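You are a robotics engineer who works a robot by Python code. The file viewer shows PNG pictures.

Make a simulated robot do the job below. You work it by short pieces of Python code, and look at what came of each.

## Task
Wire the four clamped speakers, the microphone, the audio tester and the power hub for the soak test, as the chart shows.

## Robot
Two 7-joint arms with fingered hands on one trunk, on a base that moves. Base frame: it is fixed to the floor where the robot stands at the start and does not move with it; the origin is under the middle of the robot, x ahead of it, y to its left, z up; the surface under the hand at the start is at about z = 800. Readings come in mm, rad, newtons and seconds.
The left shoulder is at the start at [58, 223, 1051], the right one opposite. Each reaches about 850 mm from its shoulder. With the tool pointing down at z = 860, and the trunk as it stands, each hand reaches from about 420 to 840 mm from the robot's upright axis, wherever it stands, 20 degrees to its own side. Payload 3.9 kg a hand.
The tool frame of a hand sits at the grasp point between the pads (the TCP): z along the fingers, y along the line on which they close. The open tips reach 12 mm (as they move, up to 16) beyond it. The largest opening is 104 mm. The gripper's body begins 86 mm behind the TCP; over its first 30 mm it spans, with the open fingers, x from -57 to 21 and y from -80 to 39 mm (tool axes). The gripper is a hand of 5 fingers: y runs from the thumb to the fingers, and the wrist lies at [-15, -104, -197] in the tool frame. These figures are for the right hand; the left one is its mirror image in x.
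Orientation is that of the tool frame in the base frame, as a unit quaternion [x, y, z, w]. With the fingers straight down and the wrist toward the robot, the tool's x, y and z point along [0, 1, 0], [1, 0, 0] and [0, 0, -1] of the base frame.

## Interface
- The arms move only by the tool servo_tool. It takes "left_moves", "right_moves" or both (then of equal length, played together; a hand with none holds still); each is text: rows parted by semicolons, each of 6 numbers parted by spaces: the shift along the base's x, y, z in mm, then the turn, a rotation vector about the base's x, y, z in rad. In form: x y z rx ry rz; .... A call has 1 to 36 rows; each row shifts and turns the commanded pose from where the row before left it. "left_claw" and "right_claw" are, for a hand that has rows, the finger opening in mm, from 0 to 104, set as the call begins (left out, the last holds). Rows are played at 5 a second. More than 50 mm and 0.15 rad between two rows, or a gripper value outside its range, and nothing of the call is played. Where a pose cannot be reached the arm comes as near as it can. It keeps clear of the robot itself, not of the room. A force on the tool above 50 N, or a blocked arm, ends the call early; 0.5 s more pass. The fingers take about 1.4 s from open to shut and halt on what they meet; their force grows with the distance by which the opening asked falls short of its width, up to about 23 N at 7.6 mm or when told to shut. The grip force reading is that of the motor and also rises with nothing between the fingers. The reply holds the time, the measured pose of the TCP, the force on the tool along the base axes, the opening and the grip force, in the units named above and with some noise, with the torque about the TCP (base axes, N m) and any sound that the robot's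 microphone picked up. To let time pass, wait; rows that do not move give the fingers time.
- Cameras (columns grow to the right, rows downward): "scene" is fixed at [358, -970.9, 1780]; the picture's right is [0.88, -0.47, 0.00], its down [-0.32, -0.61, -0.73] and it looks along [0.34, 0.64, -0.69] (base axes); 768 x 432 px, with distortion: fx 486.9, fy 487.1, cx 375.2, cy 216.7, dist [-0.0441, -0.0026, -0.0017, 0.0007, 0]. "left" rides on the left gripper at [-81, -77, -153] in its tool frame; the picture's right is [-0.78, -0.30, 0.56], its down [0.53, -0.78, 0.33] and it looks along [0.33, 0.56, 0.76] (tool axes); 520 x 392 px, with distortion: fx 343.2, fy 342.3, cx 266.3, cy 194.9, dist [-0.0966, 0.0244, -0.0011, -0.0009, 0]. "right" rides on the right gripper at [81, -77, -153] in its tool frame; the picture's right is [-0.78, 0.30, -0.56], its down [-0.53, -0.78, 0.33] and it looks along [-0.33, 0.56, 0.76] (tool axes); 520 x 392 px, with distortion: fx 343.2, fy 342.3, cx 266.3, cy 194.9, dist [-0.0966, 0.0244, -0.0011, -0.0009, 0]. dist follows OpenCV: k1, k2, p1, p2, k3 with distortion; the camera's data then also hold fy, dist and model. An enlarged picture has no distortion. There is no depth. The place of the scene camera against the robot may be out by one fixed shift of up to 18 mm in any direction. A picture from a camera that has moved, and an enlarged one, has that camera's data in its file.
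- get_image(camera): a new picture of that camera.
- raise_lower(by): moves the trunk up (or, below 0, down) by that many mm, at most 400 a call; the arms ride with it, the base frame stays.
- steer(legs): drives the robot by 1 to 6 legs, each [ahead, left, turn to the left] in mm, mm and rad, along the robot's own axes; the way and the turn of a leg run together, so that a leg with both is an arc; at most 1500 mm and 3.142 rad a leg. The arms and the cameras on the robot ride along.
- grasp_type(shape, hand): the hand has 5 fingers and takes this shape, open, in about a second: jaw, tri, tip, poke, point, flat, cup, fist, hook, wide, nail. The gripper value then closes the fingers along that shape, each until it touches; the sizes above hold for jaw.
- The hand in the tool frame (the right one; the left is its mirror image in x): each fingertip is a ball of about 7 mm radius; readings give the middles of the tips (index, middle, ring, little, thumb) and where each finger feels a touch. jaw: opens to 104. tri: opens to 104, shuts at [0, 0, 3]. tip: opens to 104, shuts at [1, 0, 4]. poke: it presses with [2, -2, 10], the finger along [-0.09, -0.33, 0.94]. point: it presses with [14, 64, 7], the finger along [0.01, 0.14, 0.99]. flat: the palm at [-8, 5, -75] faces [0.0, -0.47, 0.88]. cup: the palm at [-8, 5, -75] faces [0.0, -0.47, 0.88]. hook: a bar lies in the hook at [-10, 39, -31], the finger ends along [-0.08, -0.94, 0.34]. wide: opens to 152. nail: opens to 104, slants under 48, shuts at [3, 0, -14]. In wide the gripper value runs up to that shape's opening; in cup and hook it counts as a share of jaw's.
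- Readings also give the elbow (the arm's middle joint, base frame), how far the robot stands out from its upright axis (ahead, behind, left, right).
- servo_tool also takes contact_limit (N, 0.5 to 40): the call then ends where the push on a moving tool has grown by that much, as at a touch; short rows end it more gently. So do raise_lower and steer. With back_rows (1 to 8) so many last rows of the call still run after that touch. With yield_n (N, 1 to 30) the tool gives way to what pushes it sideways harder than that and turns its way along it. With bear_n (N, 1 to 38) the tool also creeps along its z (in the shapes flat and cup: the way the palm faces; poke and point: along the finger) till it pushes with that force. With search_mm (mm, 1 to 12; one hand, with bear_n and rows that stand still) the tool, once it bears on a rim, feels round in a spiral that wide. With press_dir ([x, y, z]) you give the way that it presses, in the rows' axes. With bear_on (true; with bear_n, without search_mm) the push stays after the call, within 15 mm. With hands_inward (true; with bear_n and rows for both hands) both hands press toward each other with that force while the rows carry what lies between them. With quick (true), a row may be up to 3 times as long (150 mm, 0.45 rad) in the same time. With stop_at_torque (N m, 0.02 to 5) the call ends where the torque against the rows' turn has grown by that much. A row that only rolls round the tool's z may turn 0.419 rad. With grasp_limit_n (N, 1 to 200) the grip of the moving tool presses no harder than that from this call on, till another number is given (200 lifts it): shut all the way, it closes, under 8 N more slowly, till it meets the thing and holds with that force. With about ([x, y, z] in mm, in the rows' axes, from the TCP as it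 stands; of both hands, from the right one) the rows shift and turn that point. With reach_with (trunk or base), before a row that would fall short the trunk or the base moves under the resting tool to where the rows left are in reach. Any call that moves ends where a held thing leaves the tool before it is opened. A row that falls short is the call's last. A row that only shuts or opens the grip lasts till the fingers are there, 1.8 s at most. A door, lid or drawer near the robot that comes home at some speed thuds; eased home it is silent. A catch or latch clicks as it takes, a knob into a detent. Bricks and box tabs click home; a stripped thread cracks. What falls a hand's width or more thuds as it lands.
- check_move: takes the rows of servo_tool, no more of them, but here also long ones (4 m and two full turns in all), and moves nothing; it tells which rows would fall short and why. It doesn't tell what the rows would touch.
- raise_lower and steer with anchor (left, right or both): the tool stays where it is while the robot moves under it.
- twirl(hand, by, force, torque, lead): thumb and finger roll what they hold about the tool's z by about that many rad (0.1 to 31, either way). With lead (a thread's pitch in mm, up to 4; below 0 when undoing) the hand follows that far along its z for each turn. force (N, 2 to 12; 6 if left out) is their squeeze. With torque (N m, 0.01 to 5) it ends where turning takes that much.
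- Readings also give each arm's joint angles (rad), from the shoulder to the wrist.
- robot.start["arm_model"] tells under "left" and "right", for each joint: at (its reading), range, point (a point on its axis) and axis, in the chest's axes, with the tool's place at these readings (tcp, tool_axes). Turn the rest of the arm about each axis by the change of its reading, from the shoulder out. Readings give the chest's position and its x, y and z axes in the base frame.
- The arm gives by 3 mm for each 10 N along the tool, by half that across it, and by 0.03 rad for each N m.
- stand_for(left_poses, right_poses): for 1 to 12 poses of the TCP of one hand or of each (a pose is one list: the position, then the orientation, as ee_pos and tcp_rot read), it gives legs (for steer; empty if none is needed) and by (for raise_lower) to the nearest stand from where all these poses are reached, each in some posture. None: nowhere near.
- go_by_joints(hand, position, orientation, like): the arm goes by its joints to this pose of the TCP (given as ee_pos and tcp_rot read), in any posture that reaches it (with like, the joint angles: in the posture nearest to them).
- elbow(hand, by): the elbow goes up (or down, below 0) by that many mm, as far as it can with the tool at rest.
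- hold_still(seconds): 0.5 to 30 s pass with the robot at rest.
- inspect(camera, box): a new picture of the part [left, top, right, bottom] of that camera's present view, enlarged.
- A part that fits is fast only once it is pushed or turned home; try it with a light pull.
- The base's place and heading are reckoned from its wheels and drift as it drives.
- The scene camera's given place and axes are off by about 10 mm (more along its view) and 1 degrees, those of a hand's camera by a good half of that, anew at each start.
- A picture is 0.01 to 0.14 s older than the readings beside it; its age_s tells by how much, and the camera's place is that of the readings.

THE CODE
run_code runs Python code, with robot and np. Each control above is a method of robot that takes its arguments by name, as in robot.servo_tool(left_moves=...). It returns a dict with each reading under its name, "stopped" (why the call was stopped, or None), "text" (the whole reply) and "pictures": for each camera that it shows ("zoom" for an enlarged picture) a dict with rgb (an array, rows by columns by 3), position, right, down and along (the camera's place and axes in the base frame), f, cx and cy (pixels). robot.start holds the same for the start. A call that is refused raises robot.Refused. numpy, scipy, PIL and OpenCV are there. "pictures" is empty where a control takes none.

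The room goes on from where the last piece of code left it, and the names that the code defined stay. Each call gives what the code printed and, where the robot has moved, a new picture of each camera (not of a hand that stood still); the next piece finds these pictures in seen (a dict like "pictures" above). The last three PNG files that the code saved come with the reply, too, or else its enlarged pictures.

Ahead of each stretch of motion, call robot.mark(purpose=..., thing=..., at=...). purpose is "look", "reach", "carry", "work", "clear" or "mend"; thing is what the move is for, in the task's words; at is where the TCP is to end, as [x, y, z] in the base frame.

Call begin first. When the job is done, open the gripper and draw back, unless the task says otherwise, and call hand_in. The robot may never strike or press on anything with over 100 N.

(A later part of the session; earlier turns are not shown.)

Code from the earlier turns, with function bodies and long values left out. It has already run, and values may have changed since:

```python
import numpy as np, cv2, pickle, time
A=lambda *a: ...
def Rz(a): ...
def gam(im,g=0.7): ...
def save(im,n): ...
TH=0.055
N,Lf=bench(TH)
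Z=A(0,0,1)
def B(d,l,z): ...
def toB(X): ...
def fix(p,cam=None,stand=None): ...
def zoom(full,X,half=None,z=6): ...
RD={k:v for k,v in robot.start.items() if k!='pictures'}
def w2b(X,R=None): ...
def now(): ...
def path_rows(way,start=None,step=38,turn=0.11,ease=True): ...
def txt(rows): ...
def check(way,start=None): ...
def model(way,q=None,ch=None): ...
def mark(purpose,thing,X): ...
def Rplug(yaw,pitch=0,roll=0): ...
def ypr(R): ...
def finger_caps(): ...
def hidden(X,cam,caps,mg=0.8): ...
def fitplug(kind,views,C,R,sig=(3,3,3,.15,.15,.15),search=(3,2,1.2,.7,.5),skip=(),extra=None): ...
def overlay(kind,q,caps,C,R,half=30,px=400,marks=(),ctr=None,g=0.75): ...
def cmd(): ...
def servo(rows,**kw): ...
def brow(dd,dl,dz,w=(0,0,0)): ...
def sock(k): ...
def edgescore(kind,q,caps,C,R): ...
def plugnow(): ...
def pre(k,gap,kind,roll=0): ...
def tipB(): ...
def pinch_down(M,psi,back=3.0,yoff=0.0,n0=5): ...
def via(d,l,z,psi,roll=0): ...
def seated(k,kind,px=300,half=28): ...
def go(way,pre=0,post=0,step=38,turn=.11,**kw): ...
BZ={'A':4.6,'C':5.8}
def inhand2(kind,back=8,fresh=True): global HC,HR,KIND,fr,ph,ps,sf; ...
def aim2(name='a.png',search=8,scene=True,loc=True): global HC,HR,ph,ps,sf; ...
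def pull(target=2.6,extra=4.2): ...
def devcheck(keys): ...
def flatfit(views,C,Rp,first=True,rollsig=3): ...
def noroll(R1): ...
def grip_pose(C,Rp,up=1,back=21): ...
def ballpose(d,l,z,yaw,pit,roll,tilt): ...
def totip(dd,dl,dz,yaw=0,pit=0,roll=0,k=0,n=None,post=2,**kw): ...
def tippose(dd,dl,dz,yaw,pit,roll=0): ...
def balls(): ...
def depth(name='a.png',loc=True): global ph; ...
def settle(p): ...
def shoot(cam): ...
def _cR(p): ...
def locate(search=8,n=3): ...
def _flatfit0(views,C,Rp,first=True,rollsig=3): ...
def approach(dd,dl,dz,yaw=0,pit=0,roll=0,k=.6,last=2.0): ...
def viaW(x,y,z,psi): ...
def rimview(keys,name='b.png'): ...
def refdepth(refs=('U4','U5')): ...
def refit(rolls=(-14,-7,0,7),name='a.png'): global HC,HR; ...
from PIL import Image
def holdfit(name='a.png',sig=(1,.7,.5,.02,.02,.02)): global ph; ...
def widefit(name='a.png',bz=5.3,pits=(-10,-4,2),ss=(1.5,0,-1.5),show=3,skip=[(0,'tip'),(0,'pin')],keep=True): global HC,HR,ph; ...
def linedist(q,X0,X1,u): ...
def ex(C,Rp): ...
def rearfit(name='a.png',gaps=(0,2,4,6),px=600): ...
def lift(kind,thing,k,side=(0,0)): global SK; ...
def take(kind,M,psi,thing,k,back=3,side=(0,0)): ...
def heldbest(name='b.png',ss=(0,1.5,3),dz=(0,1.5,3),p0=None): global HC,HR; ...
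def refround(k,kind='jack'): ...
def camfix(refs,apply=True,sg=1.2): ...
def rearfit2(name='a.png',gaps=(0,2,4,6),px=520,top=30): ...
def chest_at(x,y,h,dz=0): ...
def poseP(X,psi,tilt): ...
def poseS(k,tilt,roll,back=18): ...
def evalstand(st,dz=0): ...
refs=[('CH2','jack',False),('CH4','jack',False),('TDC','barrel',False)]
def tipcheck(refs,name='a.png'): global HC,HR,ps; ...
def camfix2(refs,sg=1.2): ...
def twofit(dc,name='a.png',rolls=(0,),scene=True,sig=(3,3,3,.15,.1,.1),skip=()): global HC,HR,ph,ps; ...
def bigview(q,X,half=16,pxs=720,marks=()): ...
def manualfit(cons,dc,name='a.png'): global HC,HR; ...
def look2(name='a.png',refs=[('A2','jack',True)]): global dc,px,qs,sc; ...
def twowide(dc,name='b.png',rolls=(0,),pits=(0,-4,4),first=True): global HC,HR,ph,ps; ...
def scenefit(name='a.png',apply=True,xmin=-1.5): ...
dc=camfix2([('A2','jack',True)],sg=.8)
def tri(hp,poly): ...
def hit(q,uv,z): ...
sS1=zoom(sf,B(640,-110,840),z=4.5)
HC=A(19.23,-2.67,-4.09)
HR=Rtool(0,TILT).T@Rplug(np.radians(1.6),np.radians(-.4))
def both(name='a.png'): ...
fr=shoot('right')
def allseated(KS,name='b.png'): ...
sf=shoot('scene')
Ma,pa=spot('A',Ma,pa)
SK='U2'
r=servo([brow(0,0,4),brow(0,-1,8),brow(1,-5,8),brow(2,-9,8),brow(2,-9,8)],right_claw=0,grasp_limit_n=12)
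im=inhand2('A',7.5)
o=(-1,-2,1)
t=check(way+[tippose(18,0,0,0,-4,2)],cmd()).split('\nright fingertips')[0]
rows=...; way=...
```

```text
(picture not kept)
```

```python
way=[via(480,200,870,92,0),via(510,20,880,58,0),via(555,-150,888,18,0),via(630,-320,922,-8,0),via(735,-425,955,-4,0)]
go(way,step=34,turn=.11)
print(RD['right_fingertips'][0],RD['right_fingertips'][4])
assert RD.get('right_touch') and RD['right_touch'][0] and RD['right_touch'][4]
aim2(search=14)
sS1=zoom(sf,B(620,-250,840),z=2.6); save(cv2.resize(gam(sS1['rgb'],.7),(1152,648)),'b.png')
```

```text
t 680.8  tcpB [ 715.9 -421.7  947.5] F [0.9, 0.3, -0.5] w 10.1 gf 5.8 touch {0: [3.6, 6.5, -13.6], 4: [2.0, -8.5, -15.2]}
[4.1, 12.1, -13.0] [1.8, -15.1, -14.9]
   settled by [-1.6 -2.4 -0.1]
 landmarks ['dsc3', 'dsc4', 'hU3', 'hU4', 'sp4'] (0.24, []) ex [-0.1  0.2  0.5 -0.3 -0.9 -0.2] st [-8.52  0.3  23.4 ]
 1 cam: tip [-129.97   13.83   30.5 ] ypr [-4.96  0.81 -1.05] balls [-19.59   0.55   4.63] [125] 0.37
 2 cam: tip [-129.97   13.81   30.48] ypr [-5.01  0.73 -1.06] balls [-19.6    0.54   4.61] [125  21] 0.39
 in hand [20.9  -1.2  -5.07] [ 1.58  0.82 -3.73] cmd-meas [ 1.26  1.52 -0.37]
at 681 s; pictures: scene, right, left, a.png, b.png
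```

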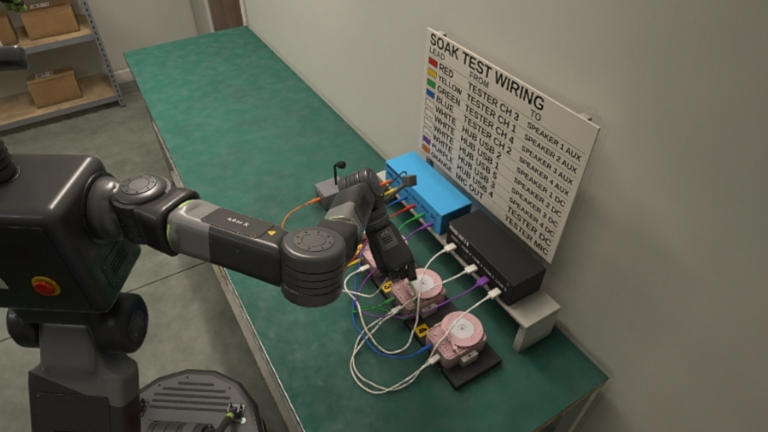

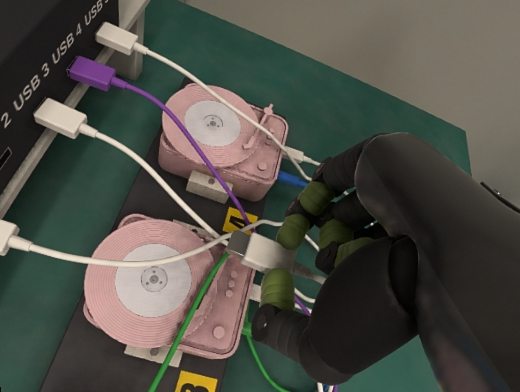

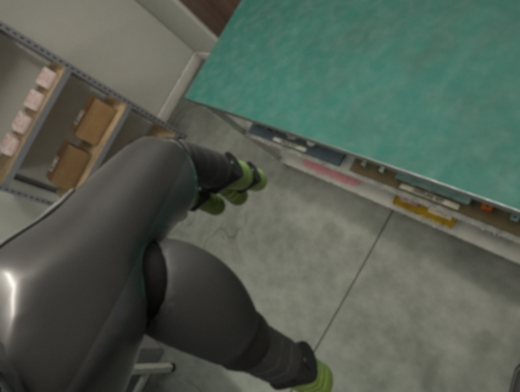

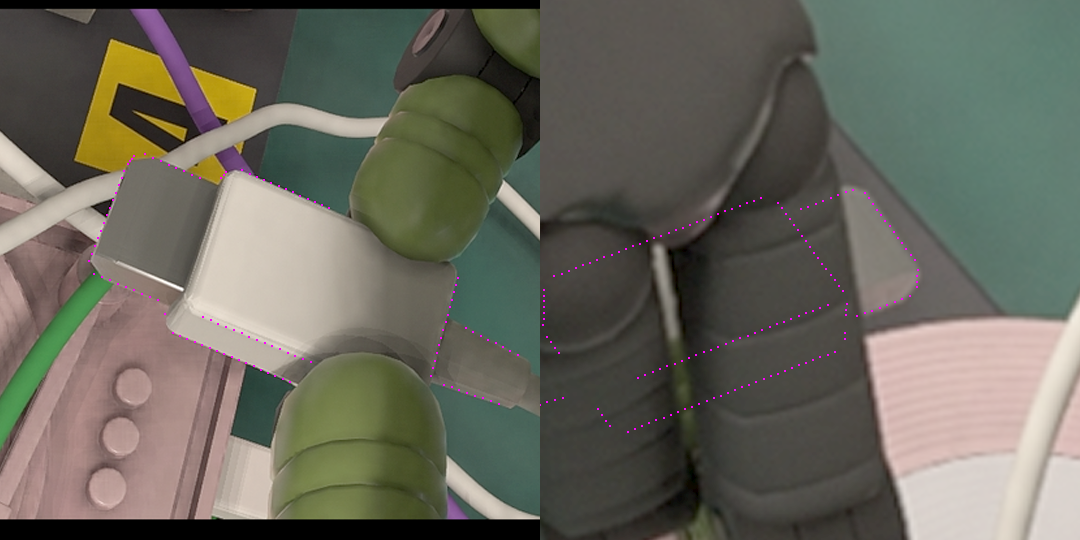

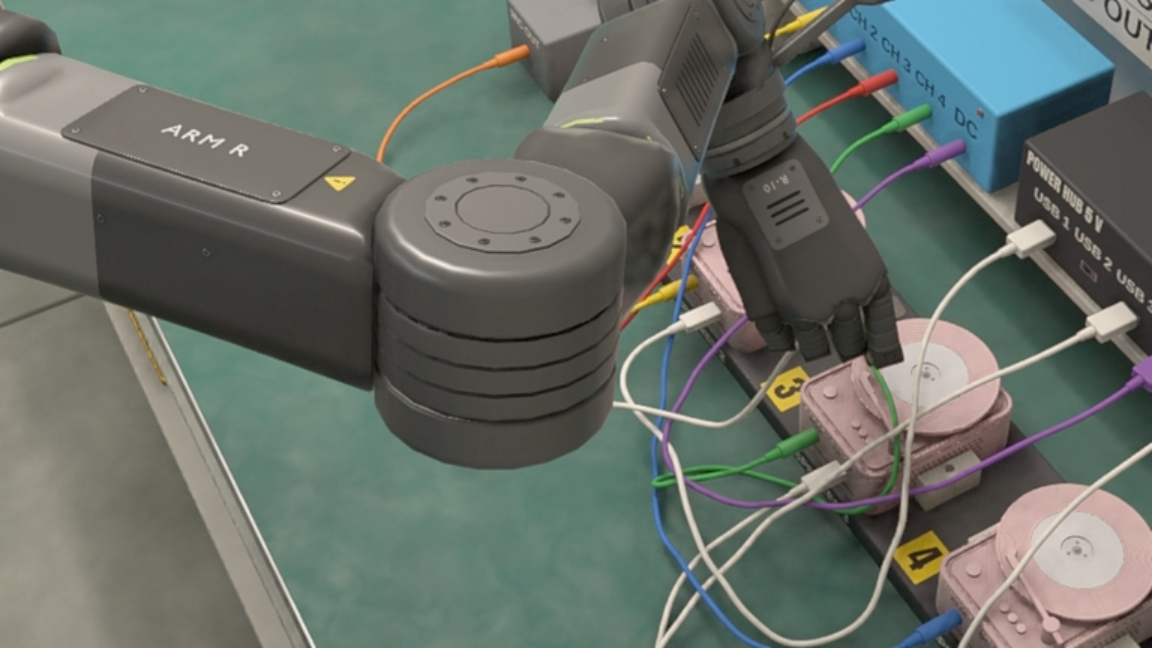

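```python
o=(-1,-4,-1)
way=[tippose(-55,2,20,-2,-2,-1),tippose(-20,0,3,*o),tippose(-5.5,0,.6,*o)]
go(way,step=26,turn=.08,post=2)
locate(n=2); refs=[('U1','A',True),('U3','A',True),('U5','A',True)]; dc=camfix2(refs); twowide(dc,pits=(0,-3,3),first=False); print(balls())
```

```text
t 682.6  tcpB [ 836.8 -439.   918.5] F [-0.07, -0.11, -0.32] w 10.1 gf 5.1 touch {0: [2.1, 6.8, -13.6], 4: [2.0, -9.1, -13.2]}
 NO landmarks
Traceback (most recent call last):
  File "code347", line 4, in <module>
    locate(n=2); refs=[('U1','A',True),('U3','A',True),('U5','A',True)]; dc=camfix2(refs); twowide(dc,pits=(0,-3,3),first=False); print(balls())
                                                                            ~~~~~~~^^^^^^
  File "code302", line 3, in camfix2
    d=camfix(refs,apply=False,sg=sg); P,R=now(); Pb,Rb=w2b(P+B(*d),R); RD['right_ee_pos']=Pb.round(2).tolist(); return B(*d)
  File "code272", line 7, in camfix
    qs=fix(zoom(sf,sock(k)-N*13)); Cs,Rs,inf=fitplug(kind,[(qs,caps)],sock(k)-N*.6,Rplug(TH),sig=(2,.35,.25,.02,.05,.05),skip=sk[:2],search=(3,2,1.2,.8,.6))
                                             ~~~~~~~^^^^^^^^^^^^^^^^^^^^^^^^^^^^^^^^^^^^^^^^^^^^^^^^^^^^^^^^^^^^^^^^^^^^^^^^^^^^^^^^^^^^^^^^^^^^^^^^^^^^^^^^
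ValueError: matmul: Input operand 1 has a mismatch in its core dimension 0, with gufunc signature (n?,k),(k,m?)->(n?,m?) (size 3 is different from 0)
at 683 s; pictures: scene, right, 2260_zoom.png
```

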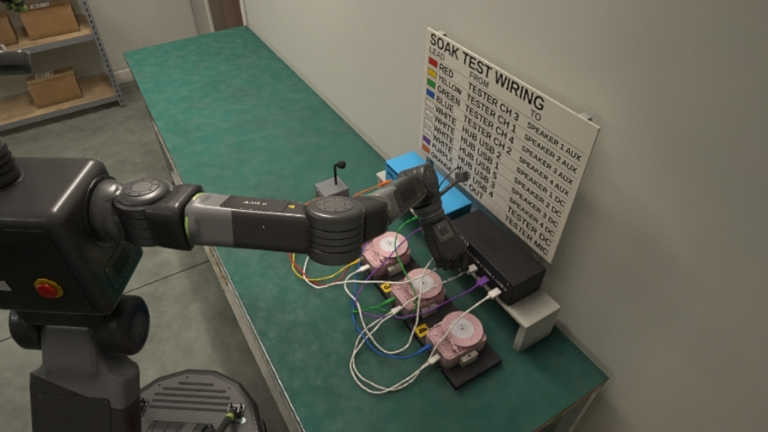

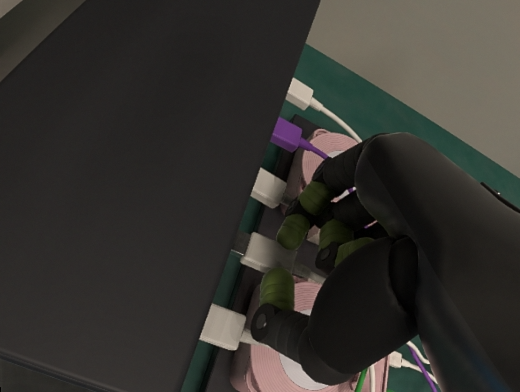

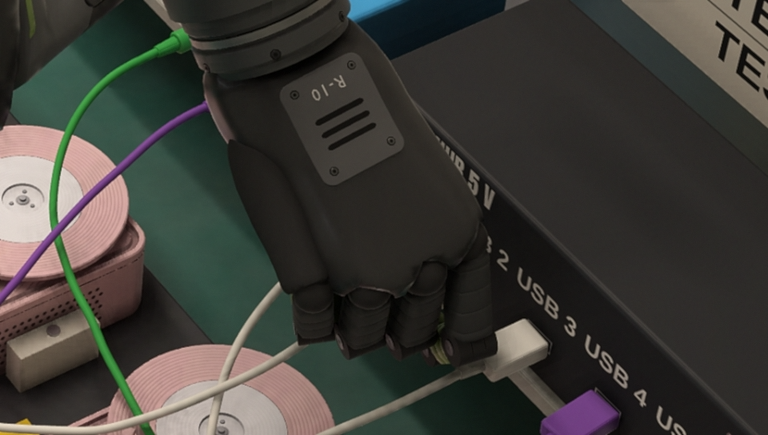

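```python
KN={'U1':(sock('U1')+B(-.5,.1,0),Rplug(TH+np.radians(.74),np.radians(1.23),np.radians(.3)))}
def hubcaps(top=35): return [(sock('U3')+B(7,-160,top-7),sock('U3')+B(7,160,top-7),7.0)]
def hid2(X,cam,top=36):
    t=(sock('U2')[2]+top-X[:,2])/(cam[2]-X[:,2]); return ((X+(cam-X)*t[:,None]-sock('U2'))@N)>-1.5
_hidden0=hidden if hidden.__name__=='hidden' else _hidden0
HUB=[False]
def hiddenH(X,cam,caps,mg=.8):
    h=_hidden0(X,cam,caps,mg)
    return h|hid2(X,cam) if HUB[0] and cam[2]<1400 else h
hidden=hiddenH
def camfix3(keys,sg=1.2,show=None):
    caps=finger_caps(); sf=shoot('scene'); c=fix(fr)['position']; rows=[]; rhs=[]; sk=[(0,'tip'),(0,'pin'),(0,'front')]; ims=[]
    for k in keys:
        if k not in KN:
            qs=fix(zoom(sf,sock(k)-N*13)); Cs,Rs,inf=fitplug('A',[(qs,caps)],sock(k)-N*.8,Rplug(TH),sig=(2,.35,.25,.02,.05,.05),skip=sk[:2],search=(3,2,1.2,.8,.6)); KN[k]=(Cs,Rs)
        Cs,Rs=KN[k]; qh=fix(zoom(fr,sock(k)-N*22,z=5)); out=[]
        for dl,dd in ((0,0),(-1.5,0),(1.5,0),(0,1.5),(0,-1.5)):
            Ch,Rh,inf=fitplug('A',[(qh,caps)],Cs+Lf*dl+N*dd,Rs,sig=(3,3,.05,.01,.01,.02),skip=sk,search=(2,1.2,.8,.6)); out.append((edgescore('A',qh,caps,Ch,Rh),Ch,Rh))
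        _,Ch,Rh=max(out,key=lambda o:o[0]); X=Cs-20*Rs[:,0]; e=toB(Ch-20*Rh[:,0]-X); v=toB(X-c); v=v/-v[2]
        print('  ',k,'known',(toB(Cs)-toB(sock(k))).round(1),ypr(Rz(-TH)@Rs).round(1),'seen off by',e.round(2),'ray',v[:2].round(2))
        e=e[:2]+e[2]*v[:2]; rows+=[A(-1,0,-v[0])/.4,A(0,-1,-v[1])/.35]; rhs+=[e[0]/.4,e[1]/.35]; ims.append(overlay('A',qh,caps,Ch,Rh,20,300,ctr=Ch-N*20,g=.7))
    J=np.vstack([rows,np.eye(3)/sg]); d=np.linalg.lstsq(J,np.r_[rhs,0,0,0],rcond=None)[0]
    print('   camera is off by',d.round(2),'sd',np.sqrt(np.diag(np.linalg.inv(J.T@J))).round(2))
    P,R=now(); Pb,Rb=w2b(P+B(*d),R); RD['right_ee_pos']=Pb.round(2).tolist()
    if show: save(np.hstack(ims),show)
    return B(*d)
KN['U3']=(sock('U3')+B(-.95,.2,.1),Rplug(TH+np.radians(-2.1),np.radians(1.5),np.radians(.4)))
HUB[0]=True
locate(n=2); dc=camfix3(['U1','U3','U4','U5'],show='b.png'); print('kept',tipB(),balls())
HCk,HRk=HC.copy(),HR.copy()
twofit(dc,scene=False,sig=(1.5,1,.4,.03,.02,.04),skip=[(0,'tip')])
```

```text
NO landmarks
   U1 known [-0.5  0.1  0. ] [0.7 1.2 0.3] seen off by [-0.13  1.38 -0.13] ray [-0.27 -0.16]
   U3 known [-0.9  0.2  0.1] [-2.1  1.5  0.4] seen off by [ 0.52  2.52 -0.22] ray [-0.27 -0.66]
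   U4 known [-1.1 -0.3 -0.1] [ 4.1  2.8 -0.4] seen off by [ 0.28  2.22 -0.11] ray [-0.27 -0.92]
   U5 known [-0.6 -0.3 -0.1] [1.6 2.8 0.5] seen off by [ 0.43  2.96 -0.07] ray [-0.27 -1.17]
   camera is off by [ 0.07 -1.32  1.39] sd [0.23 0.35 0.42]
kept [-6.79 -0.64  0.59] [-35.52   0.45   7.06]
 tip [-6.76 -0.97  0.62] ypr [-1.3 -3.6 -0.8] in hand [20.95 -0.93 -5.09] [ 1.3  0.9 -3.5] balls in plug [-19.6   0.7   4.6] [96] 0.25 cmd-meas [1.3 0.7 0.2]
at 683 s; pictures: b.png, a.png
```

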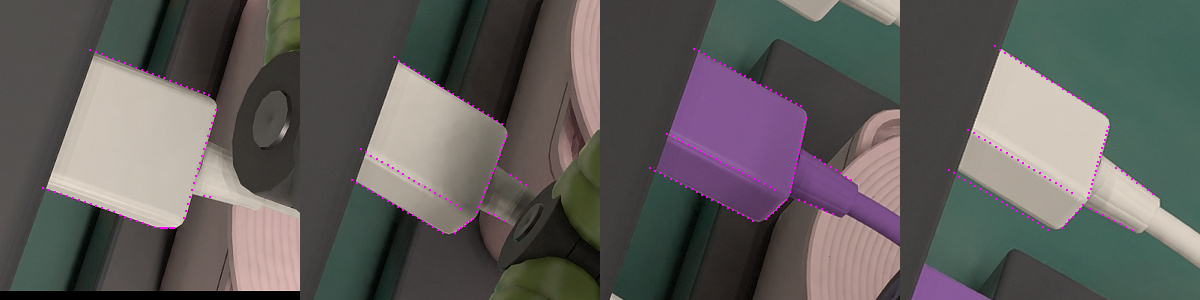

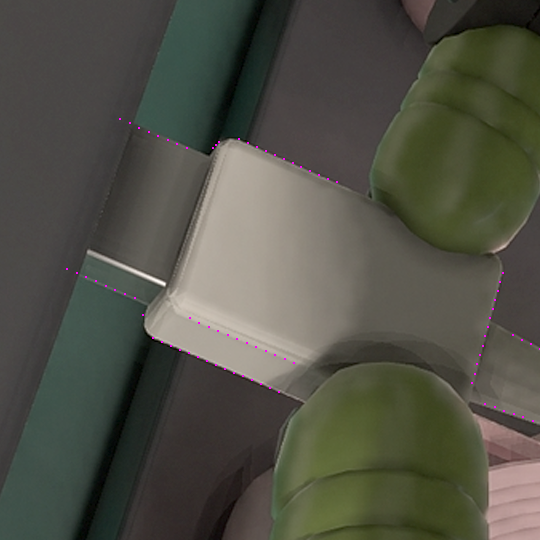

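```python
mark('work','last white lead USB-A plug into hub USB 2',pre(SK,-9.5,'A')[0])
servo([brow(1.4,.5,-.3),brow(1.6,.1,0),brow(1.5,0,0),np.zeros(6),np.zeros(6)])
locate(n=2); dc=camfix3(['U1','U3','U4','U5']); print('kept',tipB(),balls())
twofit(dc,scene=False,sig=(1.5,1,.3,.03,.02,.04),skip=[(0,'tip')])
```

```text
t 683.7  tcpB [ 841.9 -440.5  918.7] F [-0.06, -0.37, -0.06] w 10.0 gf 4.9 touch {0: [2.9, 8.8, -13.0], 4: [1.8, -8.8, -13.8]}
 NO landmarks
   U1 known [-0.5  0.1  0. ] [0.7 1.2 0.3] seen off by [ 0.24  0.98 -0.09] ray [-0.3  -0.15]
   U3 known [-0.9  0.2  0.1] [-2.1  1.5  0.4] seen off by [ 0.74  2.03 -0.21] ray [-0.3  -0.65]
   U4 known [-1.1 -0.3 -0.1] [ 4.1  2.8 -0.4] seen off by [ 0.45  1.83 -0.09] ray [-0.3  -0.91]
   U5 known [-0.6 -0.3 -0.1] [1.6 2.8 0.5] seen off by [ 0.45  1.88 -0.12] ray [-0.3  -1.15]
   camera is off by [-0.21 -1.06  0.96] sd [0.23 0.34 0.42]
kept [-2.08 -1.66  1.07] [-30.84  -0.21   7.51]
 tip [-2.13 -1.67  1.02] ypr [-1.3 -3.5 -0.7] in hand [20.89 -0.92 -5.04] [ 1.3  1.  -3.4] balls in plug [-19.6   0.7   4.7] [84] 0.2 cmd-meas [ 1.1  1.9 -0.6]
at 684 s; pictures: scene, right, a.png
```

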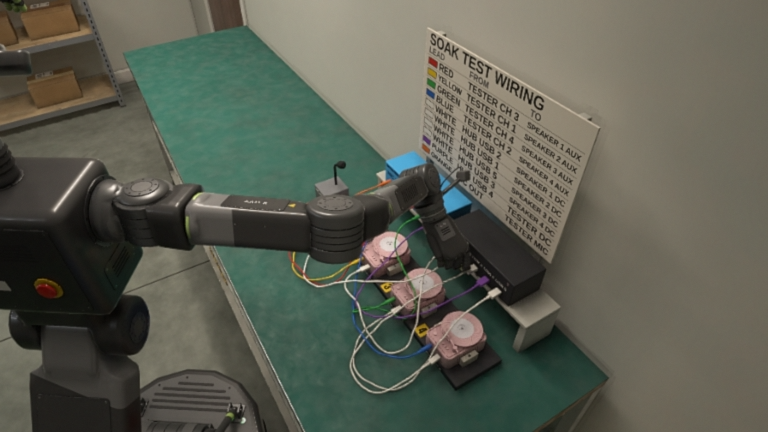

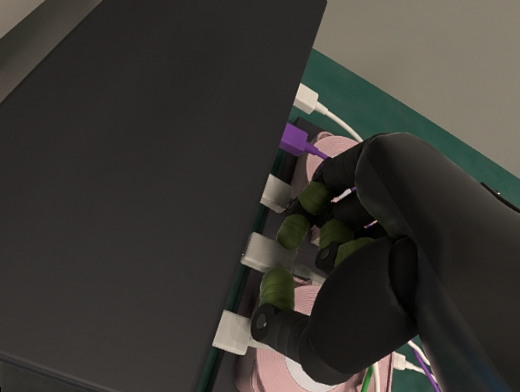

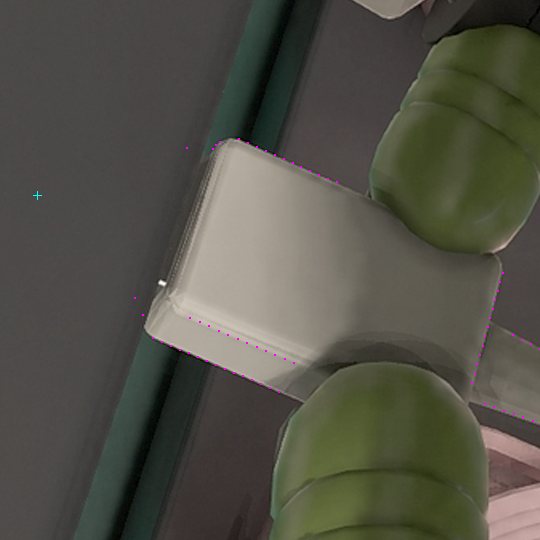

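```python
servo([brow(.1,.9,-.5),brow(.5,.5,-.2),np.zeros(6),np.zeros(6)])
locate(n=2); dc=camfix3(['U1','U3','U4','U5']); print('kept',tipB(),balls())
twofit(dc,scene=False,sig=(1.5,1,.3,.03,.02,.04),skip=[(0,'tip')])
```

```text
t 684.6  tcpB [ 842.7 -439.1  918.5] F [-0.09, 0.06, -0.24] w 10.0 gf 5.7 touch {0: [2.5, 7.0, -13.1], 4: [2.3, -8.4, -14.2]}
   settled by [ 0.2 -1.4 -1.1]
 NO landmarks
   U1 known [-0.5  0.1  0. ] [0.7 1.2 0.3] seen off by [ 1.83 -0.4   0.08] ray [-0.31 -0.15]
   U3 known [-0.9  0.2  0.1] [-2.1  1.5  0.4] seen off by [ 1.6   0.7  -0.16] ray [-0.32 -0.65]
   U4 known [-1.1 -0.3 -0.1] [ 4.1  2.8 -0.4] seen off by [ 1.33  0.6  -0.04] ray [-0.32 -0.92]
   U5 known [-0.6 -0.3 -0.1] [1.6 2.8 0.5] seen off by [ 1.43  1.13 -0.01] ray [-0.31 -1.16]
   camera is off by [-1.13  0.36  1.27] sd [0.24 0.34 0.42]
kept [-1.43 -0.42  0.15] [-30.13   1.03   6.64]
 tip [-1.46 -0.4   0.11] ypr [-1.2 -3.4 -0.7] in hand [20.84 -0.91 -4.99] [ 1.4  1.1 -3.4] balls in plug [-19.5   0.8   4.8] [81] 0.19 cmd-meas [ 1.   2.1 -0.4]
at 685 s; pictures: scene, a.png
```

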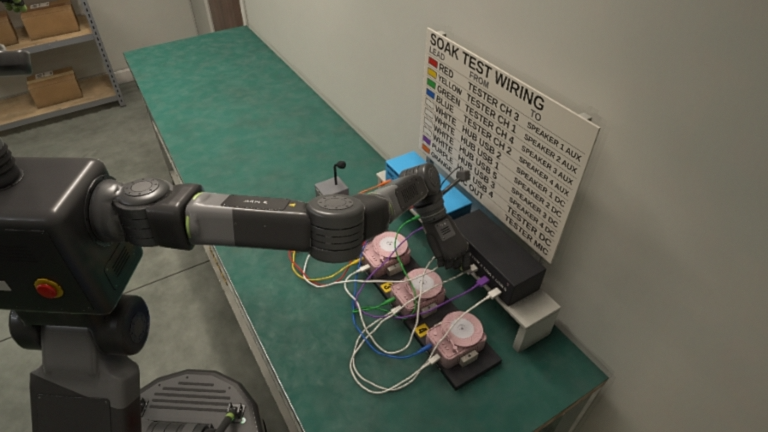

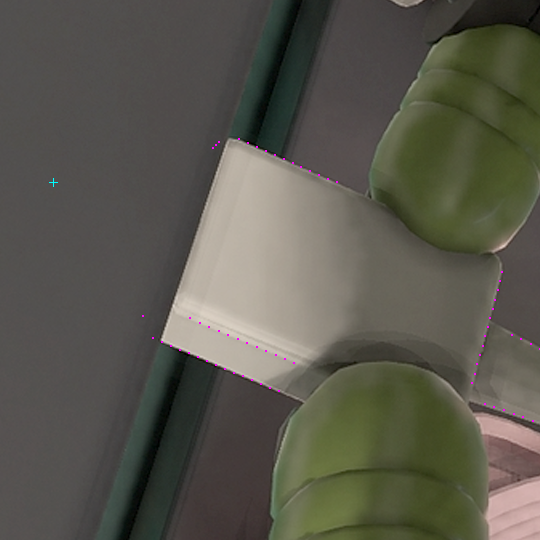

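```python
r=servo([brow(1.2,.25,0),brow(1.3,.1,0),brow(1.4,0,0),brow(1.4,0,0),brow(1.4,0,0)],contact_limit=3)
def depthA(name='a.png',gaps=(1,3,5,7,9)):
    global dc
    locate(n=2); dc=camfix3(['U1','U3','U4','U5'])
    q=dict(fix(zoom(fr,sock(SK)-N*28,z=5))); q['position']=q['position']+dc; caps=finger_caps(); out=[]
    def ex(C,Rp):
        X=C+Rp[:,0]*((sock(SK)-C)@N)-sock(SK); return [X@Lf/1.2,X[2]/.4]
    for g in gaps:
        Rp=Rplug(TH,-.05,0)
        try: C,R1,inf=fitplug('A',[(q,caps)],sock(SK)-Rp[:,0]*g,Rp,sig=(3,1.5,1.5,.05,.03,.1),search=(2,1.2,.7,.5),extra=ex,skip=[(0,'tip'),(0,'pin'),(0,'front')])
        except Exception: continue
        out.append((edgescore('A',q,caps,C,R1),C,R1))
    out.sort(key=lambda o:-o[0]); _,C,R1=out[0]
    print(' front',(toB(C)-toB(sock(SK))).round(1),'ypr',ypr(Rz(-TH)@R1).round(1),'balls',balls().round(1),'cmd-meas',toB(cmd()[0]-now()[0]).round(1),[(round(o[0],1),round(float((o[1]-sock(SK))@N),1)) for o in out])
    save(overlay('A',q,caps,C,R1,24,520,[sock(SK)],ctr=sock(SK)-N*24,g=.7),name)
depthA()
```

```text
t 685.9 STOP stopped in row 4 (right hand): the force tcpB [ 844.9 -438.1  918.2] F [-1.3, -0.2, 0.9] w 9.7 gf 8.1 touch {0: [2.4, 6.5, -12.9], 4: [2.4, -9.1, -13.1]}
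   settled by [-1.  -1.3  0.3]
 NO landmarks
   U1 known [-0.5  0.1  0. ] [0.7 1.2 0.3] seen off by [0.54 0.18 0.08] ray [-0.32 -0.16]
   U3 known [-0.9  0.2  0.1] [-2.1  1.5  0.4] seen off by [ 1.01  1.17 -0.16] ray [-0.32 -0.65]
   U4 known [-1.1 -0.3 -0.1] [ 4.1  2.8 -0.4] seen off by [ 0.53  0.6  -0.07] ray [-0.32 -0.92]
   U5 known [-0.6 -0.3 -0.1] [1.6 2.8 0.5] seen off by [0.73 1.14 0.05] ray [-0.32 -1.16]
   camera is off by [-0.48 -0.28  0.7 ] sd [0.24 0.34 0.42]
 front [-9.6  0.1  0.7] ypr [-1.1 -3.6 -0.2] balls [-28.5   1.5   7.1] cmd-meas [ 1.5  1.6 -1. ] [(4.3, -9.6), (4.3, -9.6), (4.3, -9.6), (4.3, -9.5), (3.3, -4.9)]
at 686 s; pictures: scene, a.png
```

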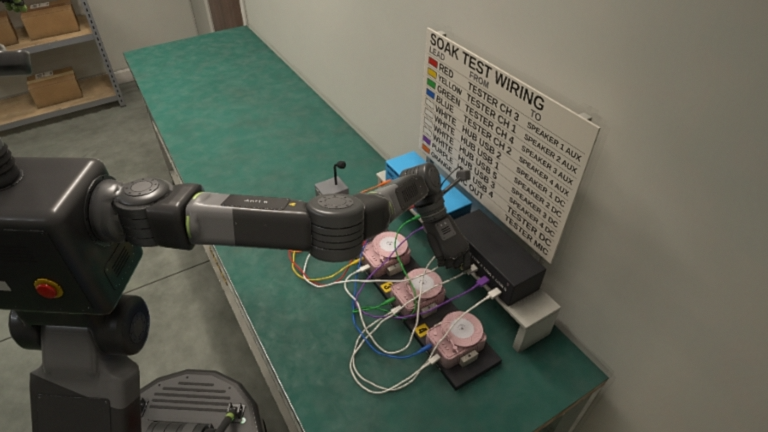

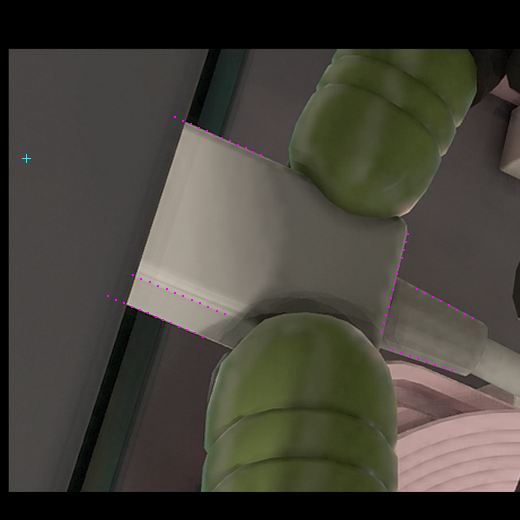

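```python
print(tipB()); sf=shoot('scene'); C,Rp=plugnow(); ps=zoom(sf,C); qs=fix(ps)
im,px,sc=bigview(qs,C-N*5,30,900,[sock(SK),C+Rp@A(0,-8,4),C+Rp@A(0,8,4),C+Rp@A(-26,8,4),C+Rp@A(-26,-8,4),C+Rp@A(-26,-8,-4),C+Rp@A(0,-8,-4),C+Rp@A(-36,0,0)]); save(im,'a.png')
```

```text
[0.14 0.07 0.57]
at 686 s; pictures: a.png
```

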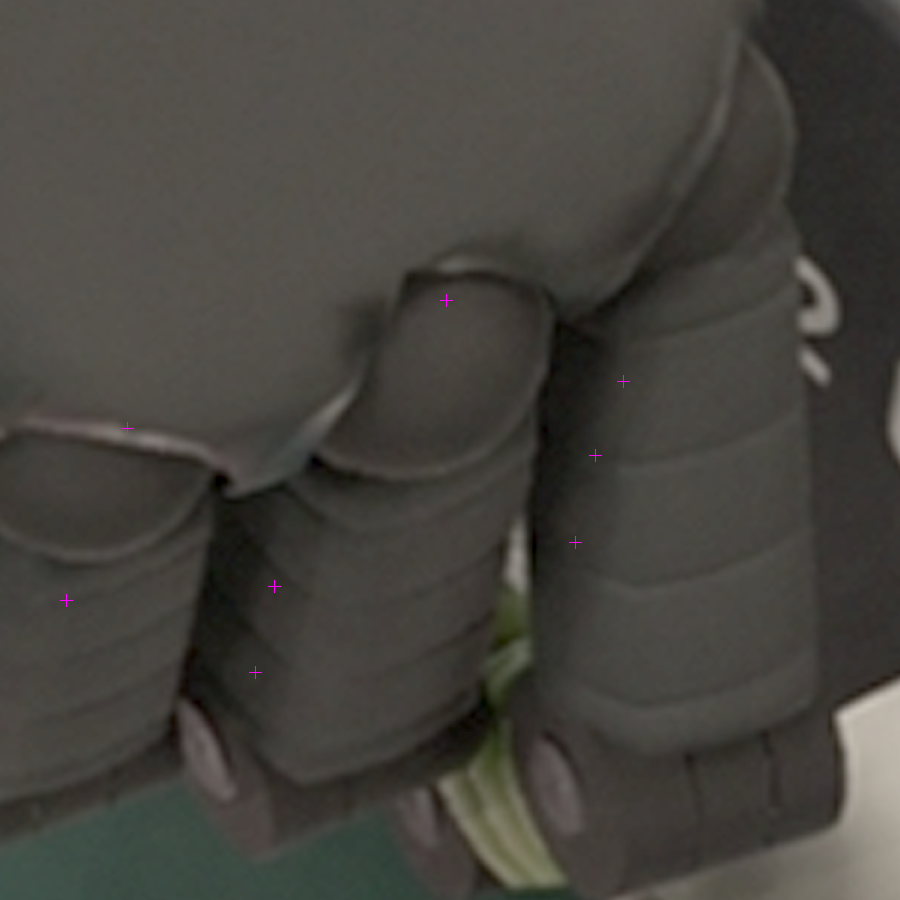

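```python
X0=C+Rp@A(-5,-8,-4); im,px2,sc=bigview(qs,X0,8,720,[X0,C+Rp@A(-7,-8,-4),C+Rp@A(-3,-8,-4),C+Rp@A(-5,-8,4),C+Rp@A(-5,-8,0)]); save(im,'a.png')
u=px((518,560)); print(u); print(qs['rgb'][int(u[1])-9:int(u[1])+9,int(u[0])-1:int(u[0])+2].reshape(18,-1))
for z in (922,915,905,895,880,800): print(z,toB(hit(qs,px((518,578)),z)-sock('U2')).round(1))
```

```text
[388.65 240.07]
[[25 23 20 25 22 20 22 20 18]
 [24 21 18 25 22 19 24 22 20]
 [24 21 18 30 28 24 32 30 28]
 [23 20 16 35 33 28 43 41 36]
 [27 25 20 51 48 43 55 53 48]
 [31 30 24 64 62 55 66 64 58]
 [28 26 20 62 60 53 65 63 56]
 [34 31 25 72 70 62 71 68 61]
 [44 40 34 91 87 79 87 84 76]
 [49 44 39 91 87 79 88 85 77]
 [58 53 48 91 87 79 82 79 71]
 [66 62 56 95 91 83 82 78 71]
 [58 56 48 85 82 73 84 81 74]
 [40 39 30 64 63 53 77 76 68]
 [26 28 16 44 45 33 63 63 52]
 [30 32 18 34 37 21 43 45 32]
 [32 34 19 33 36 19 38 40 26]
 [28 31 14 30 34 17 34 37 22]]
922 [-13.6  -7.1  -4.7]
915 [ -8.9  -2.5 -11.7]
905 [ -2.3   4.1 -21.7]
895 [  4.4  10.6 -31.7]
880 [ 14.3  20.4 -46.7]
800 [  67.6   72.7 -126.7]
at 686 s; pictures: a.png
```

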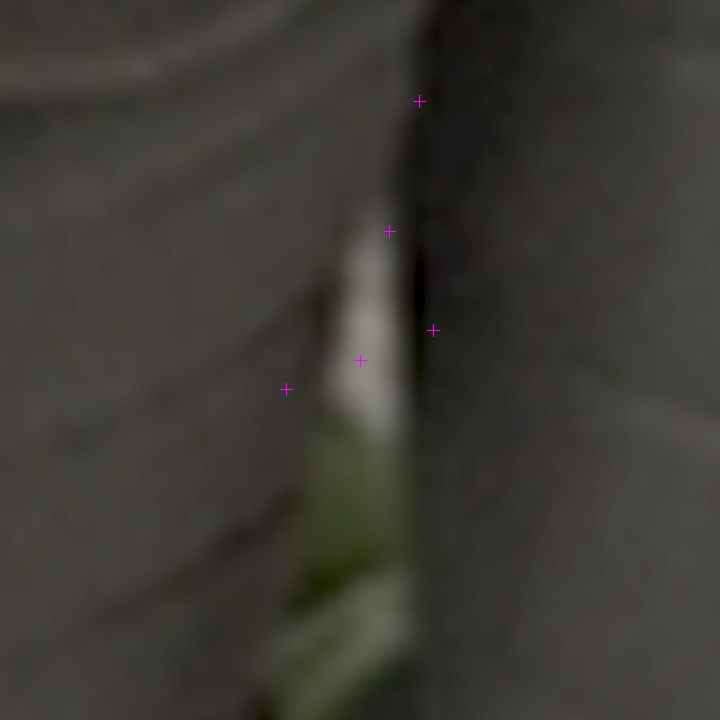

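```python
r=servo([brow(.2,-.1,-.5),brow(.2,-.1,-.5),brow(.3,0,-.4),np.zeros(6),brow(.8,0,0),np.zeros(6),np.zeros(6)])
depthA(); print(tipB())
```

```text
t 687.4  tcpB [ 844.1 -438.2  917.5] F [-2.43, 0.2, 1.88] w 9.8 gf 11.9 touch {0: [2.6, 7.0, -11.5], 4: [2.1, -9.1, -12.4]}
   settled by [ 0.2  1.3 -1.5]
 NO landmarks
   U1 known [-0.5  0.1  0. ] [0.7 1.2 0.3] seen off by [0.03 2.36 0.01] ray [-0.32 -0.18]
   U3 known [-0.9  0.2  0.1] [-2.1  1.5  0.4] seen off by [ 1.6   4.25 -0.17] ray [-0.33 -0.68]
   U4 known [-1.1 -0.3 -0.1] [ 4.1  2.8 -0.4] seen off by [ 0.71  4.07 -0.  ] ray [-0.33 -0.95]
   U5 known [-0.6 -0.3 -0.1] [1.6 2.8 0.5] seen off by [0.79 4.79 0.03] ray [-0.32 -1.19]
   camera is off by [-0.09 -2.23  2.15] sd [0.24 0.35 0.42]
 front [-8.6  0.5  0.6] ypr [-2.8 -3.5 -1. ] balls [-27.8   2.1   6. ] cmd-meas [ 2.3  0.8 -1.3] [(4.2, -8.6), (4.2, -8.6), (4.2, -8.6), (4.2, -8.6), (4.1, -8.7)]
[ 0.84  0.6  -0.45]
at 687 s; pictures: scene, a.png
```

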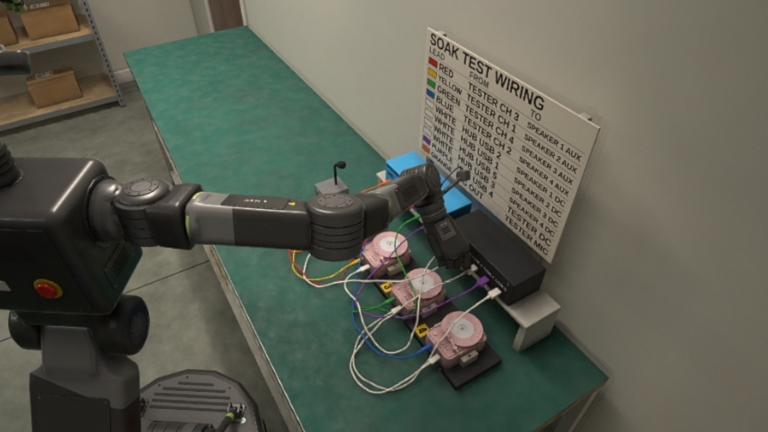

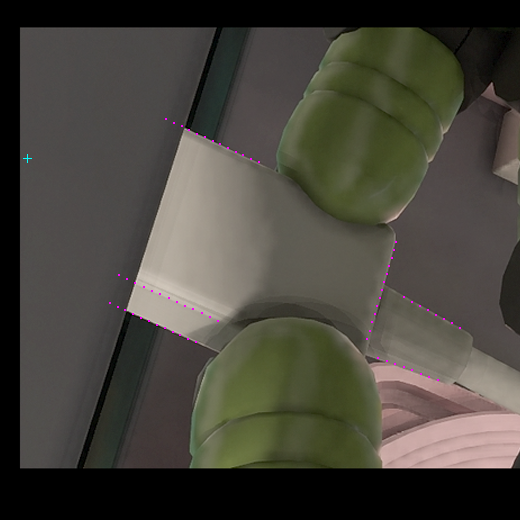

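```python
r=servo([brow(.1,-.2,.8),brow(.3,-.2,.8),np.zeros(6),brow(1.0,0,0),np.zeros(6),np.zeros(6)])
depthA(); print(tipB())
```

```text
t 688.7  tcpB [ 846.4 -439.8  920.7] F [-3.26, 0.28, 0.61] w 9.8 gf 11.9 touch {0: [2.4, 6.8, -12.2], 4: [2.3, -8.9, -13.2]}
    off the command by [-1.42 -1.18  2.3 ] [-0.18 -0.04  1.99]
   settled by [ 0.5 -0.4 -2.5]
 NO landmarks
   U1 known [-0.5  0.1  0. ] [0.7 1.2 0.3] seen off by [1.62 0.12 0.06] ray [-0.33 -0.16]
   U3 known [-0.9  0.2  0.1] [-2.1  1.5  0.4] seen off by [ 2.36  0.82 -0.11] ray [-0.34 -0.65]
   U4 known [-1.1 -0.3 -0.1] [ 4.1  2.8 -0.4] seen off by [ 1.18  0.83 -0.04] ray [-0.34 -0.91]
   U5 known [-0.6 -0.3 -0.1] [1.6 2.8 0.5] seen off by [ 1.25  1.2  -0.01] ray [-0.33 -1.16]
   camera is off by [-1.25 -0.07  0.96] sd [0.24 0.34 0.42]
 front [-7.8 -0.2  0.7] ypr [-0.4 -4.1 -0.4] balls [-26.4   0.9   7.1] cmd-meas [ 2.2  1.6 -0.8] [(4.0, -7.8), (3.9, -7.8), (3.9, -7.8), (3.9, -7.9), (3.9, -7.9)]
[ 2.27 -0.58  0.66]
at 689 s; pictures: scene, a.png
```

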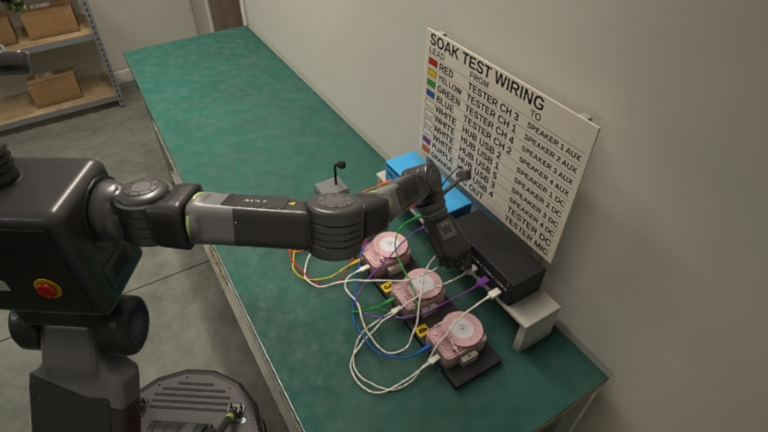

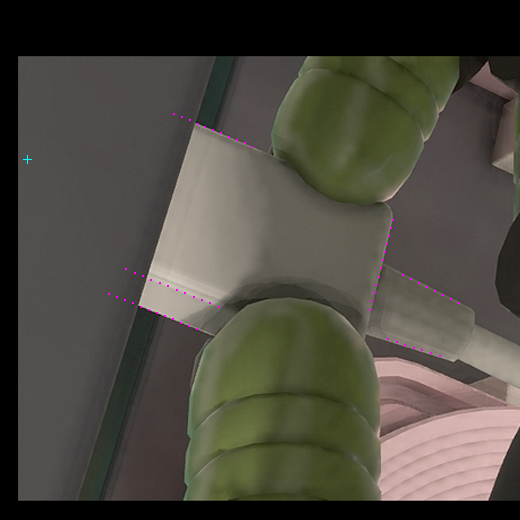

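```python
r=servo([brow(1.5,.1,0),brow(3,.3,-.3),brow(3.2,.3,-.3),brow(3.2,.3,-.2),brow(3,.3,0),np.zeros(6)],right_claw=0,grasp_limit_n=200)
depthA(gaps=(0,2,4,6))
```

```text
t 690.3  tcpB [ 856.6 -440.9  919.2] F [-15.6, -3.9, 2.9] w 8.4 gf 23.1 touch {0: [-0.4, 6.8, -8.7], 4: [-2.4, -8.1, -13.9]}
    off the command by [-4.97 -3.66  1.6 ] [-7.8  -1.84 -2.76]
   settled by [-2.2 -1.  -0.6]
 NO landmarks
Traceback (most recent call last):
  File "code356", line 2, in <module>
    depthA(gaps=(0,2,4,6))
    ~~~~~~^^^^^^^^^^^^^^^^
  File "code351", line 4, in depthA
    locate(n=2); dc=camfix3(['U1','U3','U4','U5'])
                    ~~~~~~~^^^^^^^^^^^^^^^^^^^^^^^
  File "code348", line 18, in camfix3
    Ch,Rh,inf=fitplug('A',[(qh,caps)],Cs+Lf*dl+N*dd,Rs,sig=(3,3,.05,.01,.01,.02),skip=sk,search=(2,1.2,.8,.6)); out.append((edgescore('A',qh,caps,Ch,Rh),Ch,Rh))
              ~~~~~~~^^^^^^^^^^^^^^^^^^^^^^^^^^^^^^^^^^^^^^^^^^^^^^^^^^^^^^^^^^^^^^^^^^^^^^^^^^^^^^^^^^^^^^^^^
ValueError: matmul: Input operand 1 has a mismatch in its core dimension 0, with gufunc signature (n?,k),(k,m?)->(n?,m?) (size 3 is different from 0)
at 691 s; pictures: scene, right, 2321_zoom.png
```

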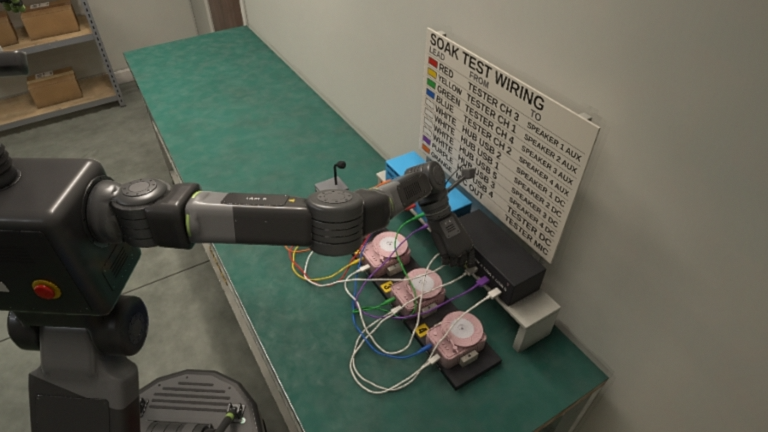

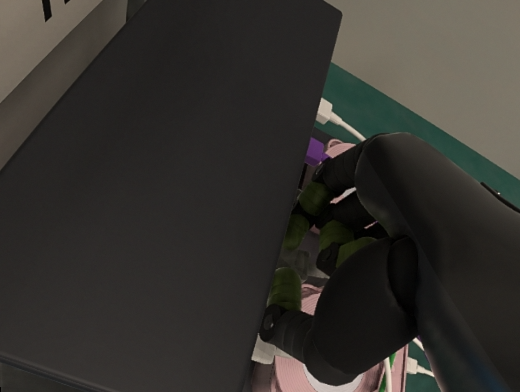

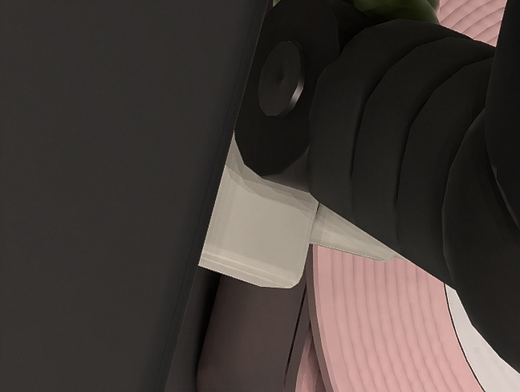

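```python
def depthA(name='a.png',gaps=(1,3,5,7,9),keys=('U4','U5')):
    global dc
    locate(n=2); dc=camfix3(keys)
    q=dict(fix(zoom(fr,sock(SK)-N*28,z=4))); q['position']=q['position']+dc; caps=[(a,b,r*.85) for a,b,r in finger_caps()]; out=[]
    def ex(C,Rp):
        X=C+Rp[:,0]*((sock(SK)-C)@N)-sock(SK); return [X@Lf/1.2,X[2]/.4]
    for g in gaps:
        Rp=Rplug(TH,-.03,0)
        try: C,R1,inf=fitplug('A',[(q,caps)],sock(SK)-Rp[:,0]*g,Rp,sig=(3,1.5,1.5,.05,.03,.1),search=(2,1.2,.7,.5),extra=ex,skip=[(0,'tip'),(0,'pin'),(0,'front')])
        except Exception: continue
        out.append((edgescore('A',q,caps,C,R1),C,R1))
    out.sort(key=lambda o:-o[0]); _,C,R1=out[0]
    print(' front',(toB(C)-toB(sock(SK))).round(1),'ypr',ypr(Rz(-TH)@R1).round(1),'balls',balls().round(1),'cmd-meas',toB(cmd()[0]-now()[0]).round(1),[(round(o[0],1),round(float((o[1]-sock(SK))@N),1)) for o in out])
    save(overlay('A',q,caps,C,R1,24,640,[sock(SK)-N*26.6+Z*4+Lf*x for x in (-7,0,7)],ctr=sock(SK)-N*26,g=.45),name)
depthA(gaps=(0,2,4,6)); save(np.hstack([seated('U3','A',400),seated('U4','A',400)]),'b.png')
```

```text
NO landmarks
   U4 known [-1.1 -0.3 -0.1] [ 4.1  2.8 -0.4] seen off by [ 0.61  1.48 -0.08] ray [-0.39 -0.91]
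   U5 known [-0.6 -0.3 -0.1] [1.6 2.8 0.5] seen off by [0.85 2.13 0.07] ray [-0.38 -1.16]
   camera is off by [-0.29 -0.64  1.09] sd [0.39 0.79 0.76]
 front [-7.9  0.2  0.1] ypr [ 0.5 -1.   0.9] balls [-17.6  -1.    7.4] cmd-meas [ 7.3  4.9 -1.9] [(2.4, -7.9), (1.5, -1.5), (1.4, -0.8), (1.3, 0.5)]
U3 gap 1.0 [ 2.93  3.61 -0.56] [1.0, 0.9, 6.1]
U4 gap 1.0 [ 3.91  2.73 -0.28] [1.0, 1.0, 4.9]
at 691 s; pictures: a.png, b.png
```

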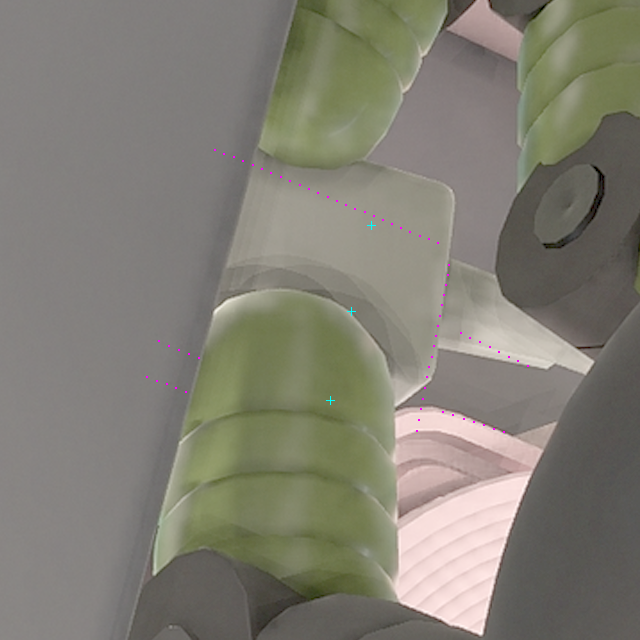

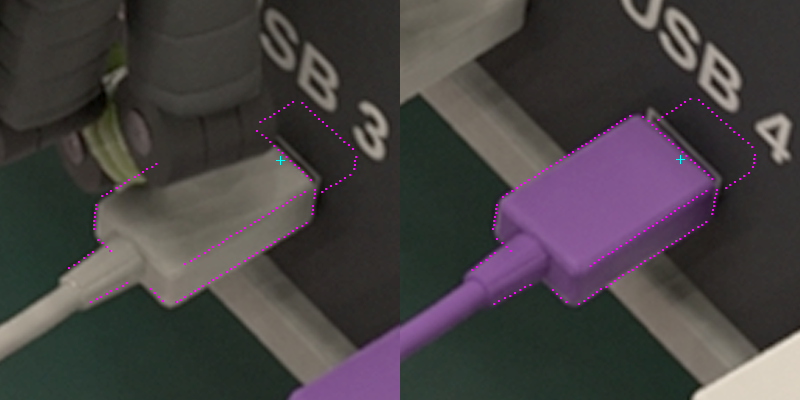

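```python
mark('mend','last white lead USB-A plug (cocked in USB 2)',now()[0]-N*1)
r=servo([brow(-2,0,0),brow(-2,0,0),brow(-1.5,0,0),np.zeros(6),np.zeros(6)],right_claw=0,grasp_limit_n=14)
print(RD['right_fingertips'][0],RD['right_fingertips'][4]); depthA(gaps=(4,6,8,10))
```

```text
t 691.7  tcpB [ 854.1 -439.2  920.2] F [-6.76, -1.09, 2.65] w 8.6 gf 14.2 touch {0: [2.2, 6.1, -12.0], 4: [2.4, -9.5, -13.3]}
    off the command by [-2.08 -1.91  2.6 ] [-0.16 -2.22  1.92]
[2.4, 10.8, -12.3] [1.5, -13.8, -14.2]
   settled by [-1.5 -0.5 -1.5]
 NO landmarks
   U4 known [-1.1 -0.3 -0.1] [ 4.1  2.8 -0.4] seen off by [-0.21  1.83 -0.1 ] ray [-0.37 -0.91]
   U5 known [-0.6 -0.3 -0.1] [1.6 2.8 0.5] seen off by [-0.16  1.94 -0.13] ray [-0.37 -1.15]
   camera is off by [ 0.44 -1.06  0.87] sd [0.38 0.79 0.76]
 front [-7.3 -1.1  0.4] ypr [ 0.9 -2.6 -0.4] balls [-18.9   0.4   7.5] cmd-meas [ 3.1  3.4 -2. ] [(3.5, -7.3), (3.1, -9.2), (2.7, -7.3), (1.7, -3.5)]
at 692 s; pictures: scene, a.png
```

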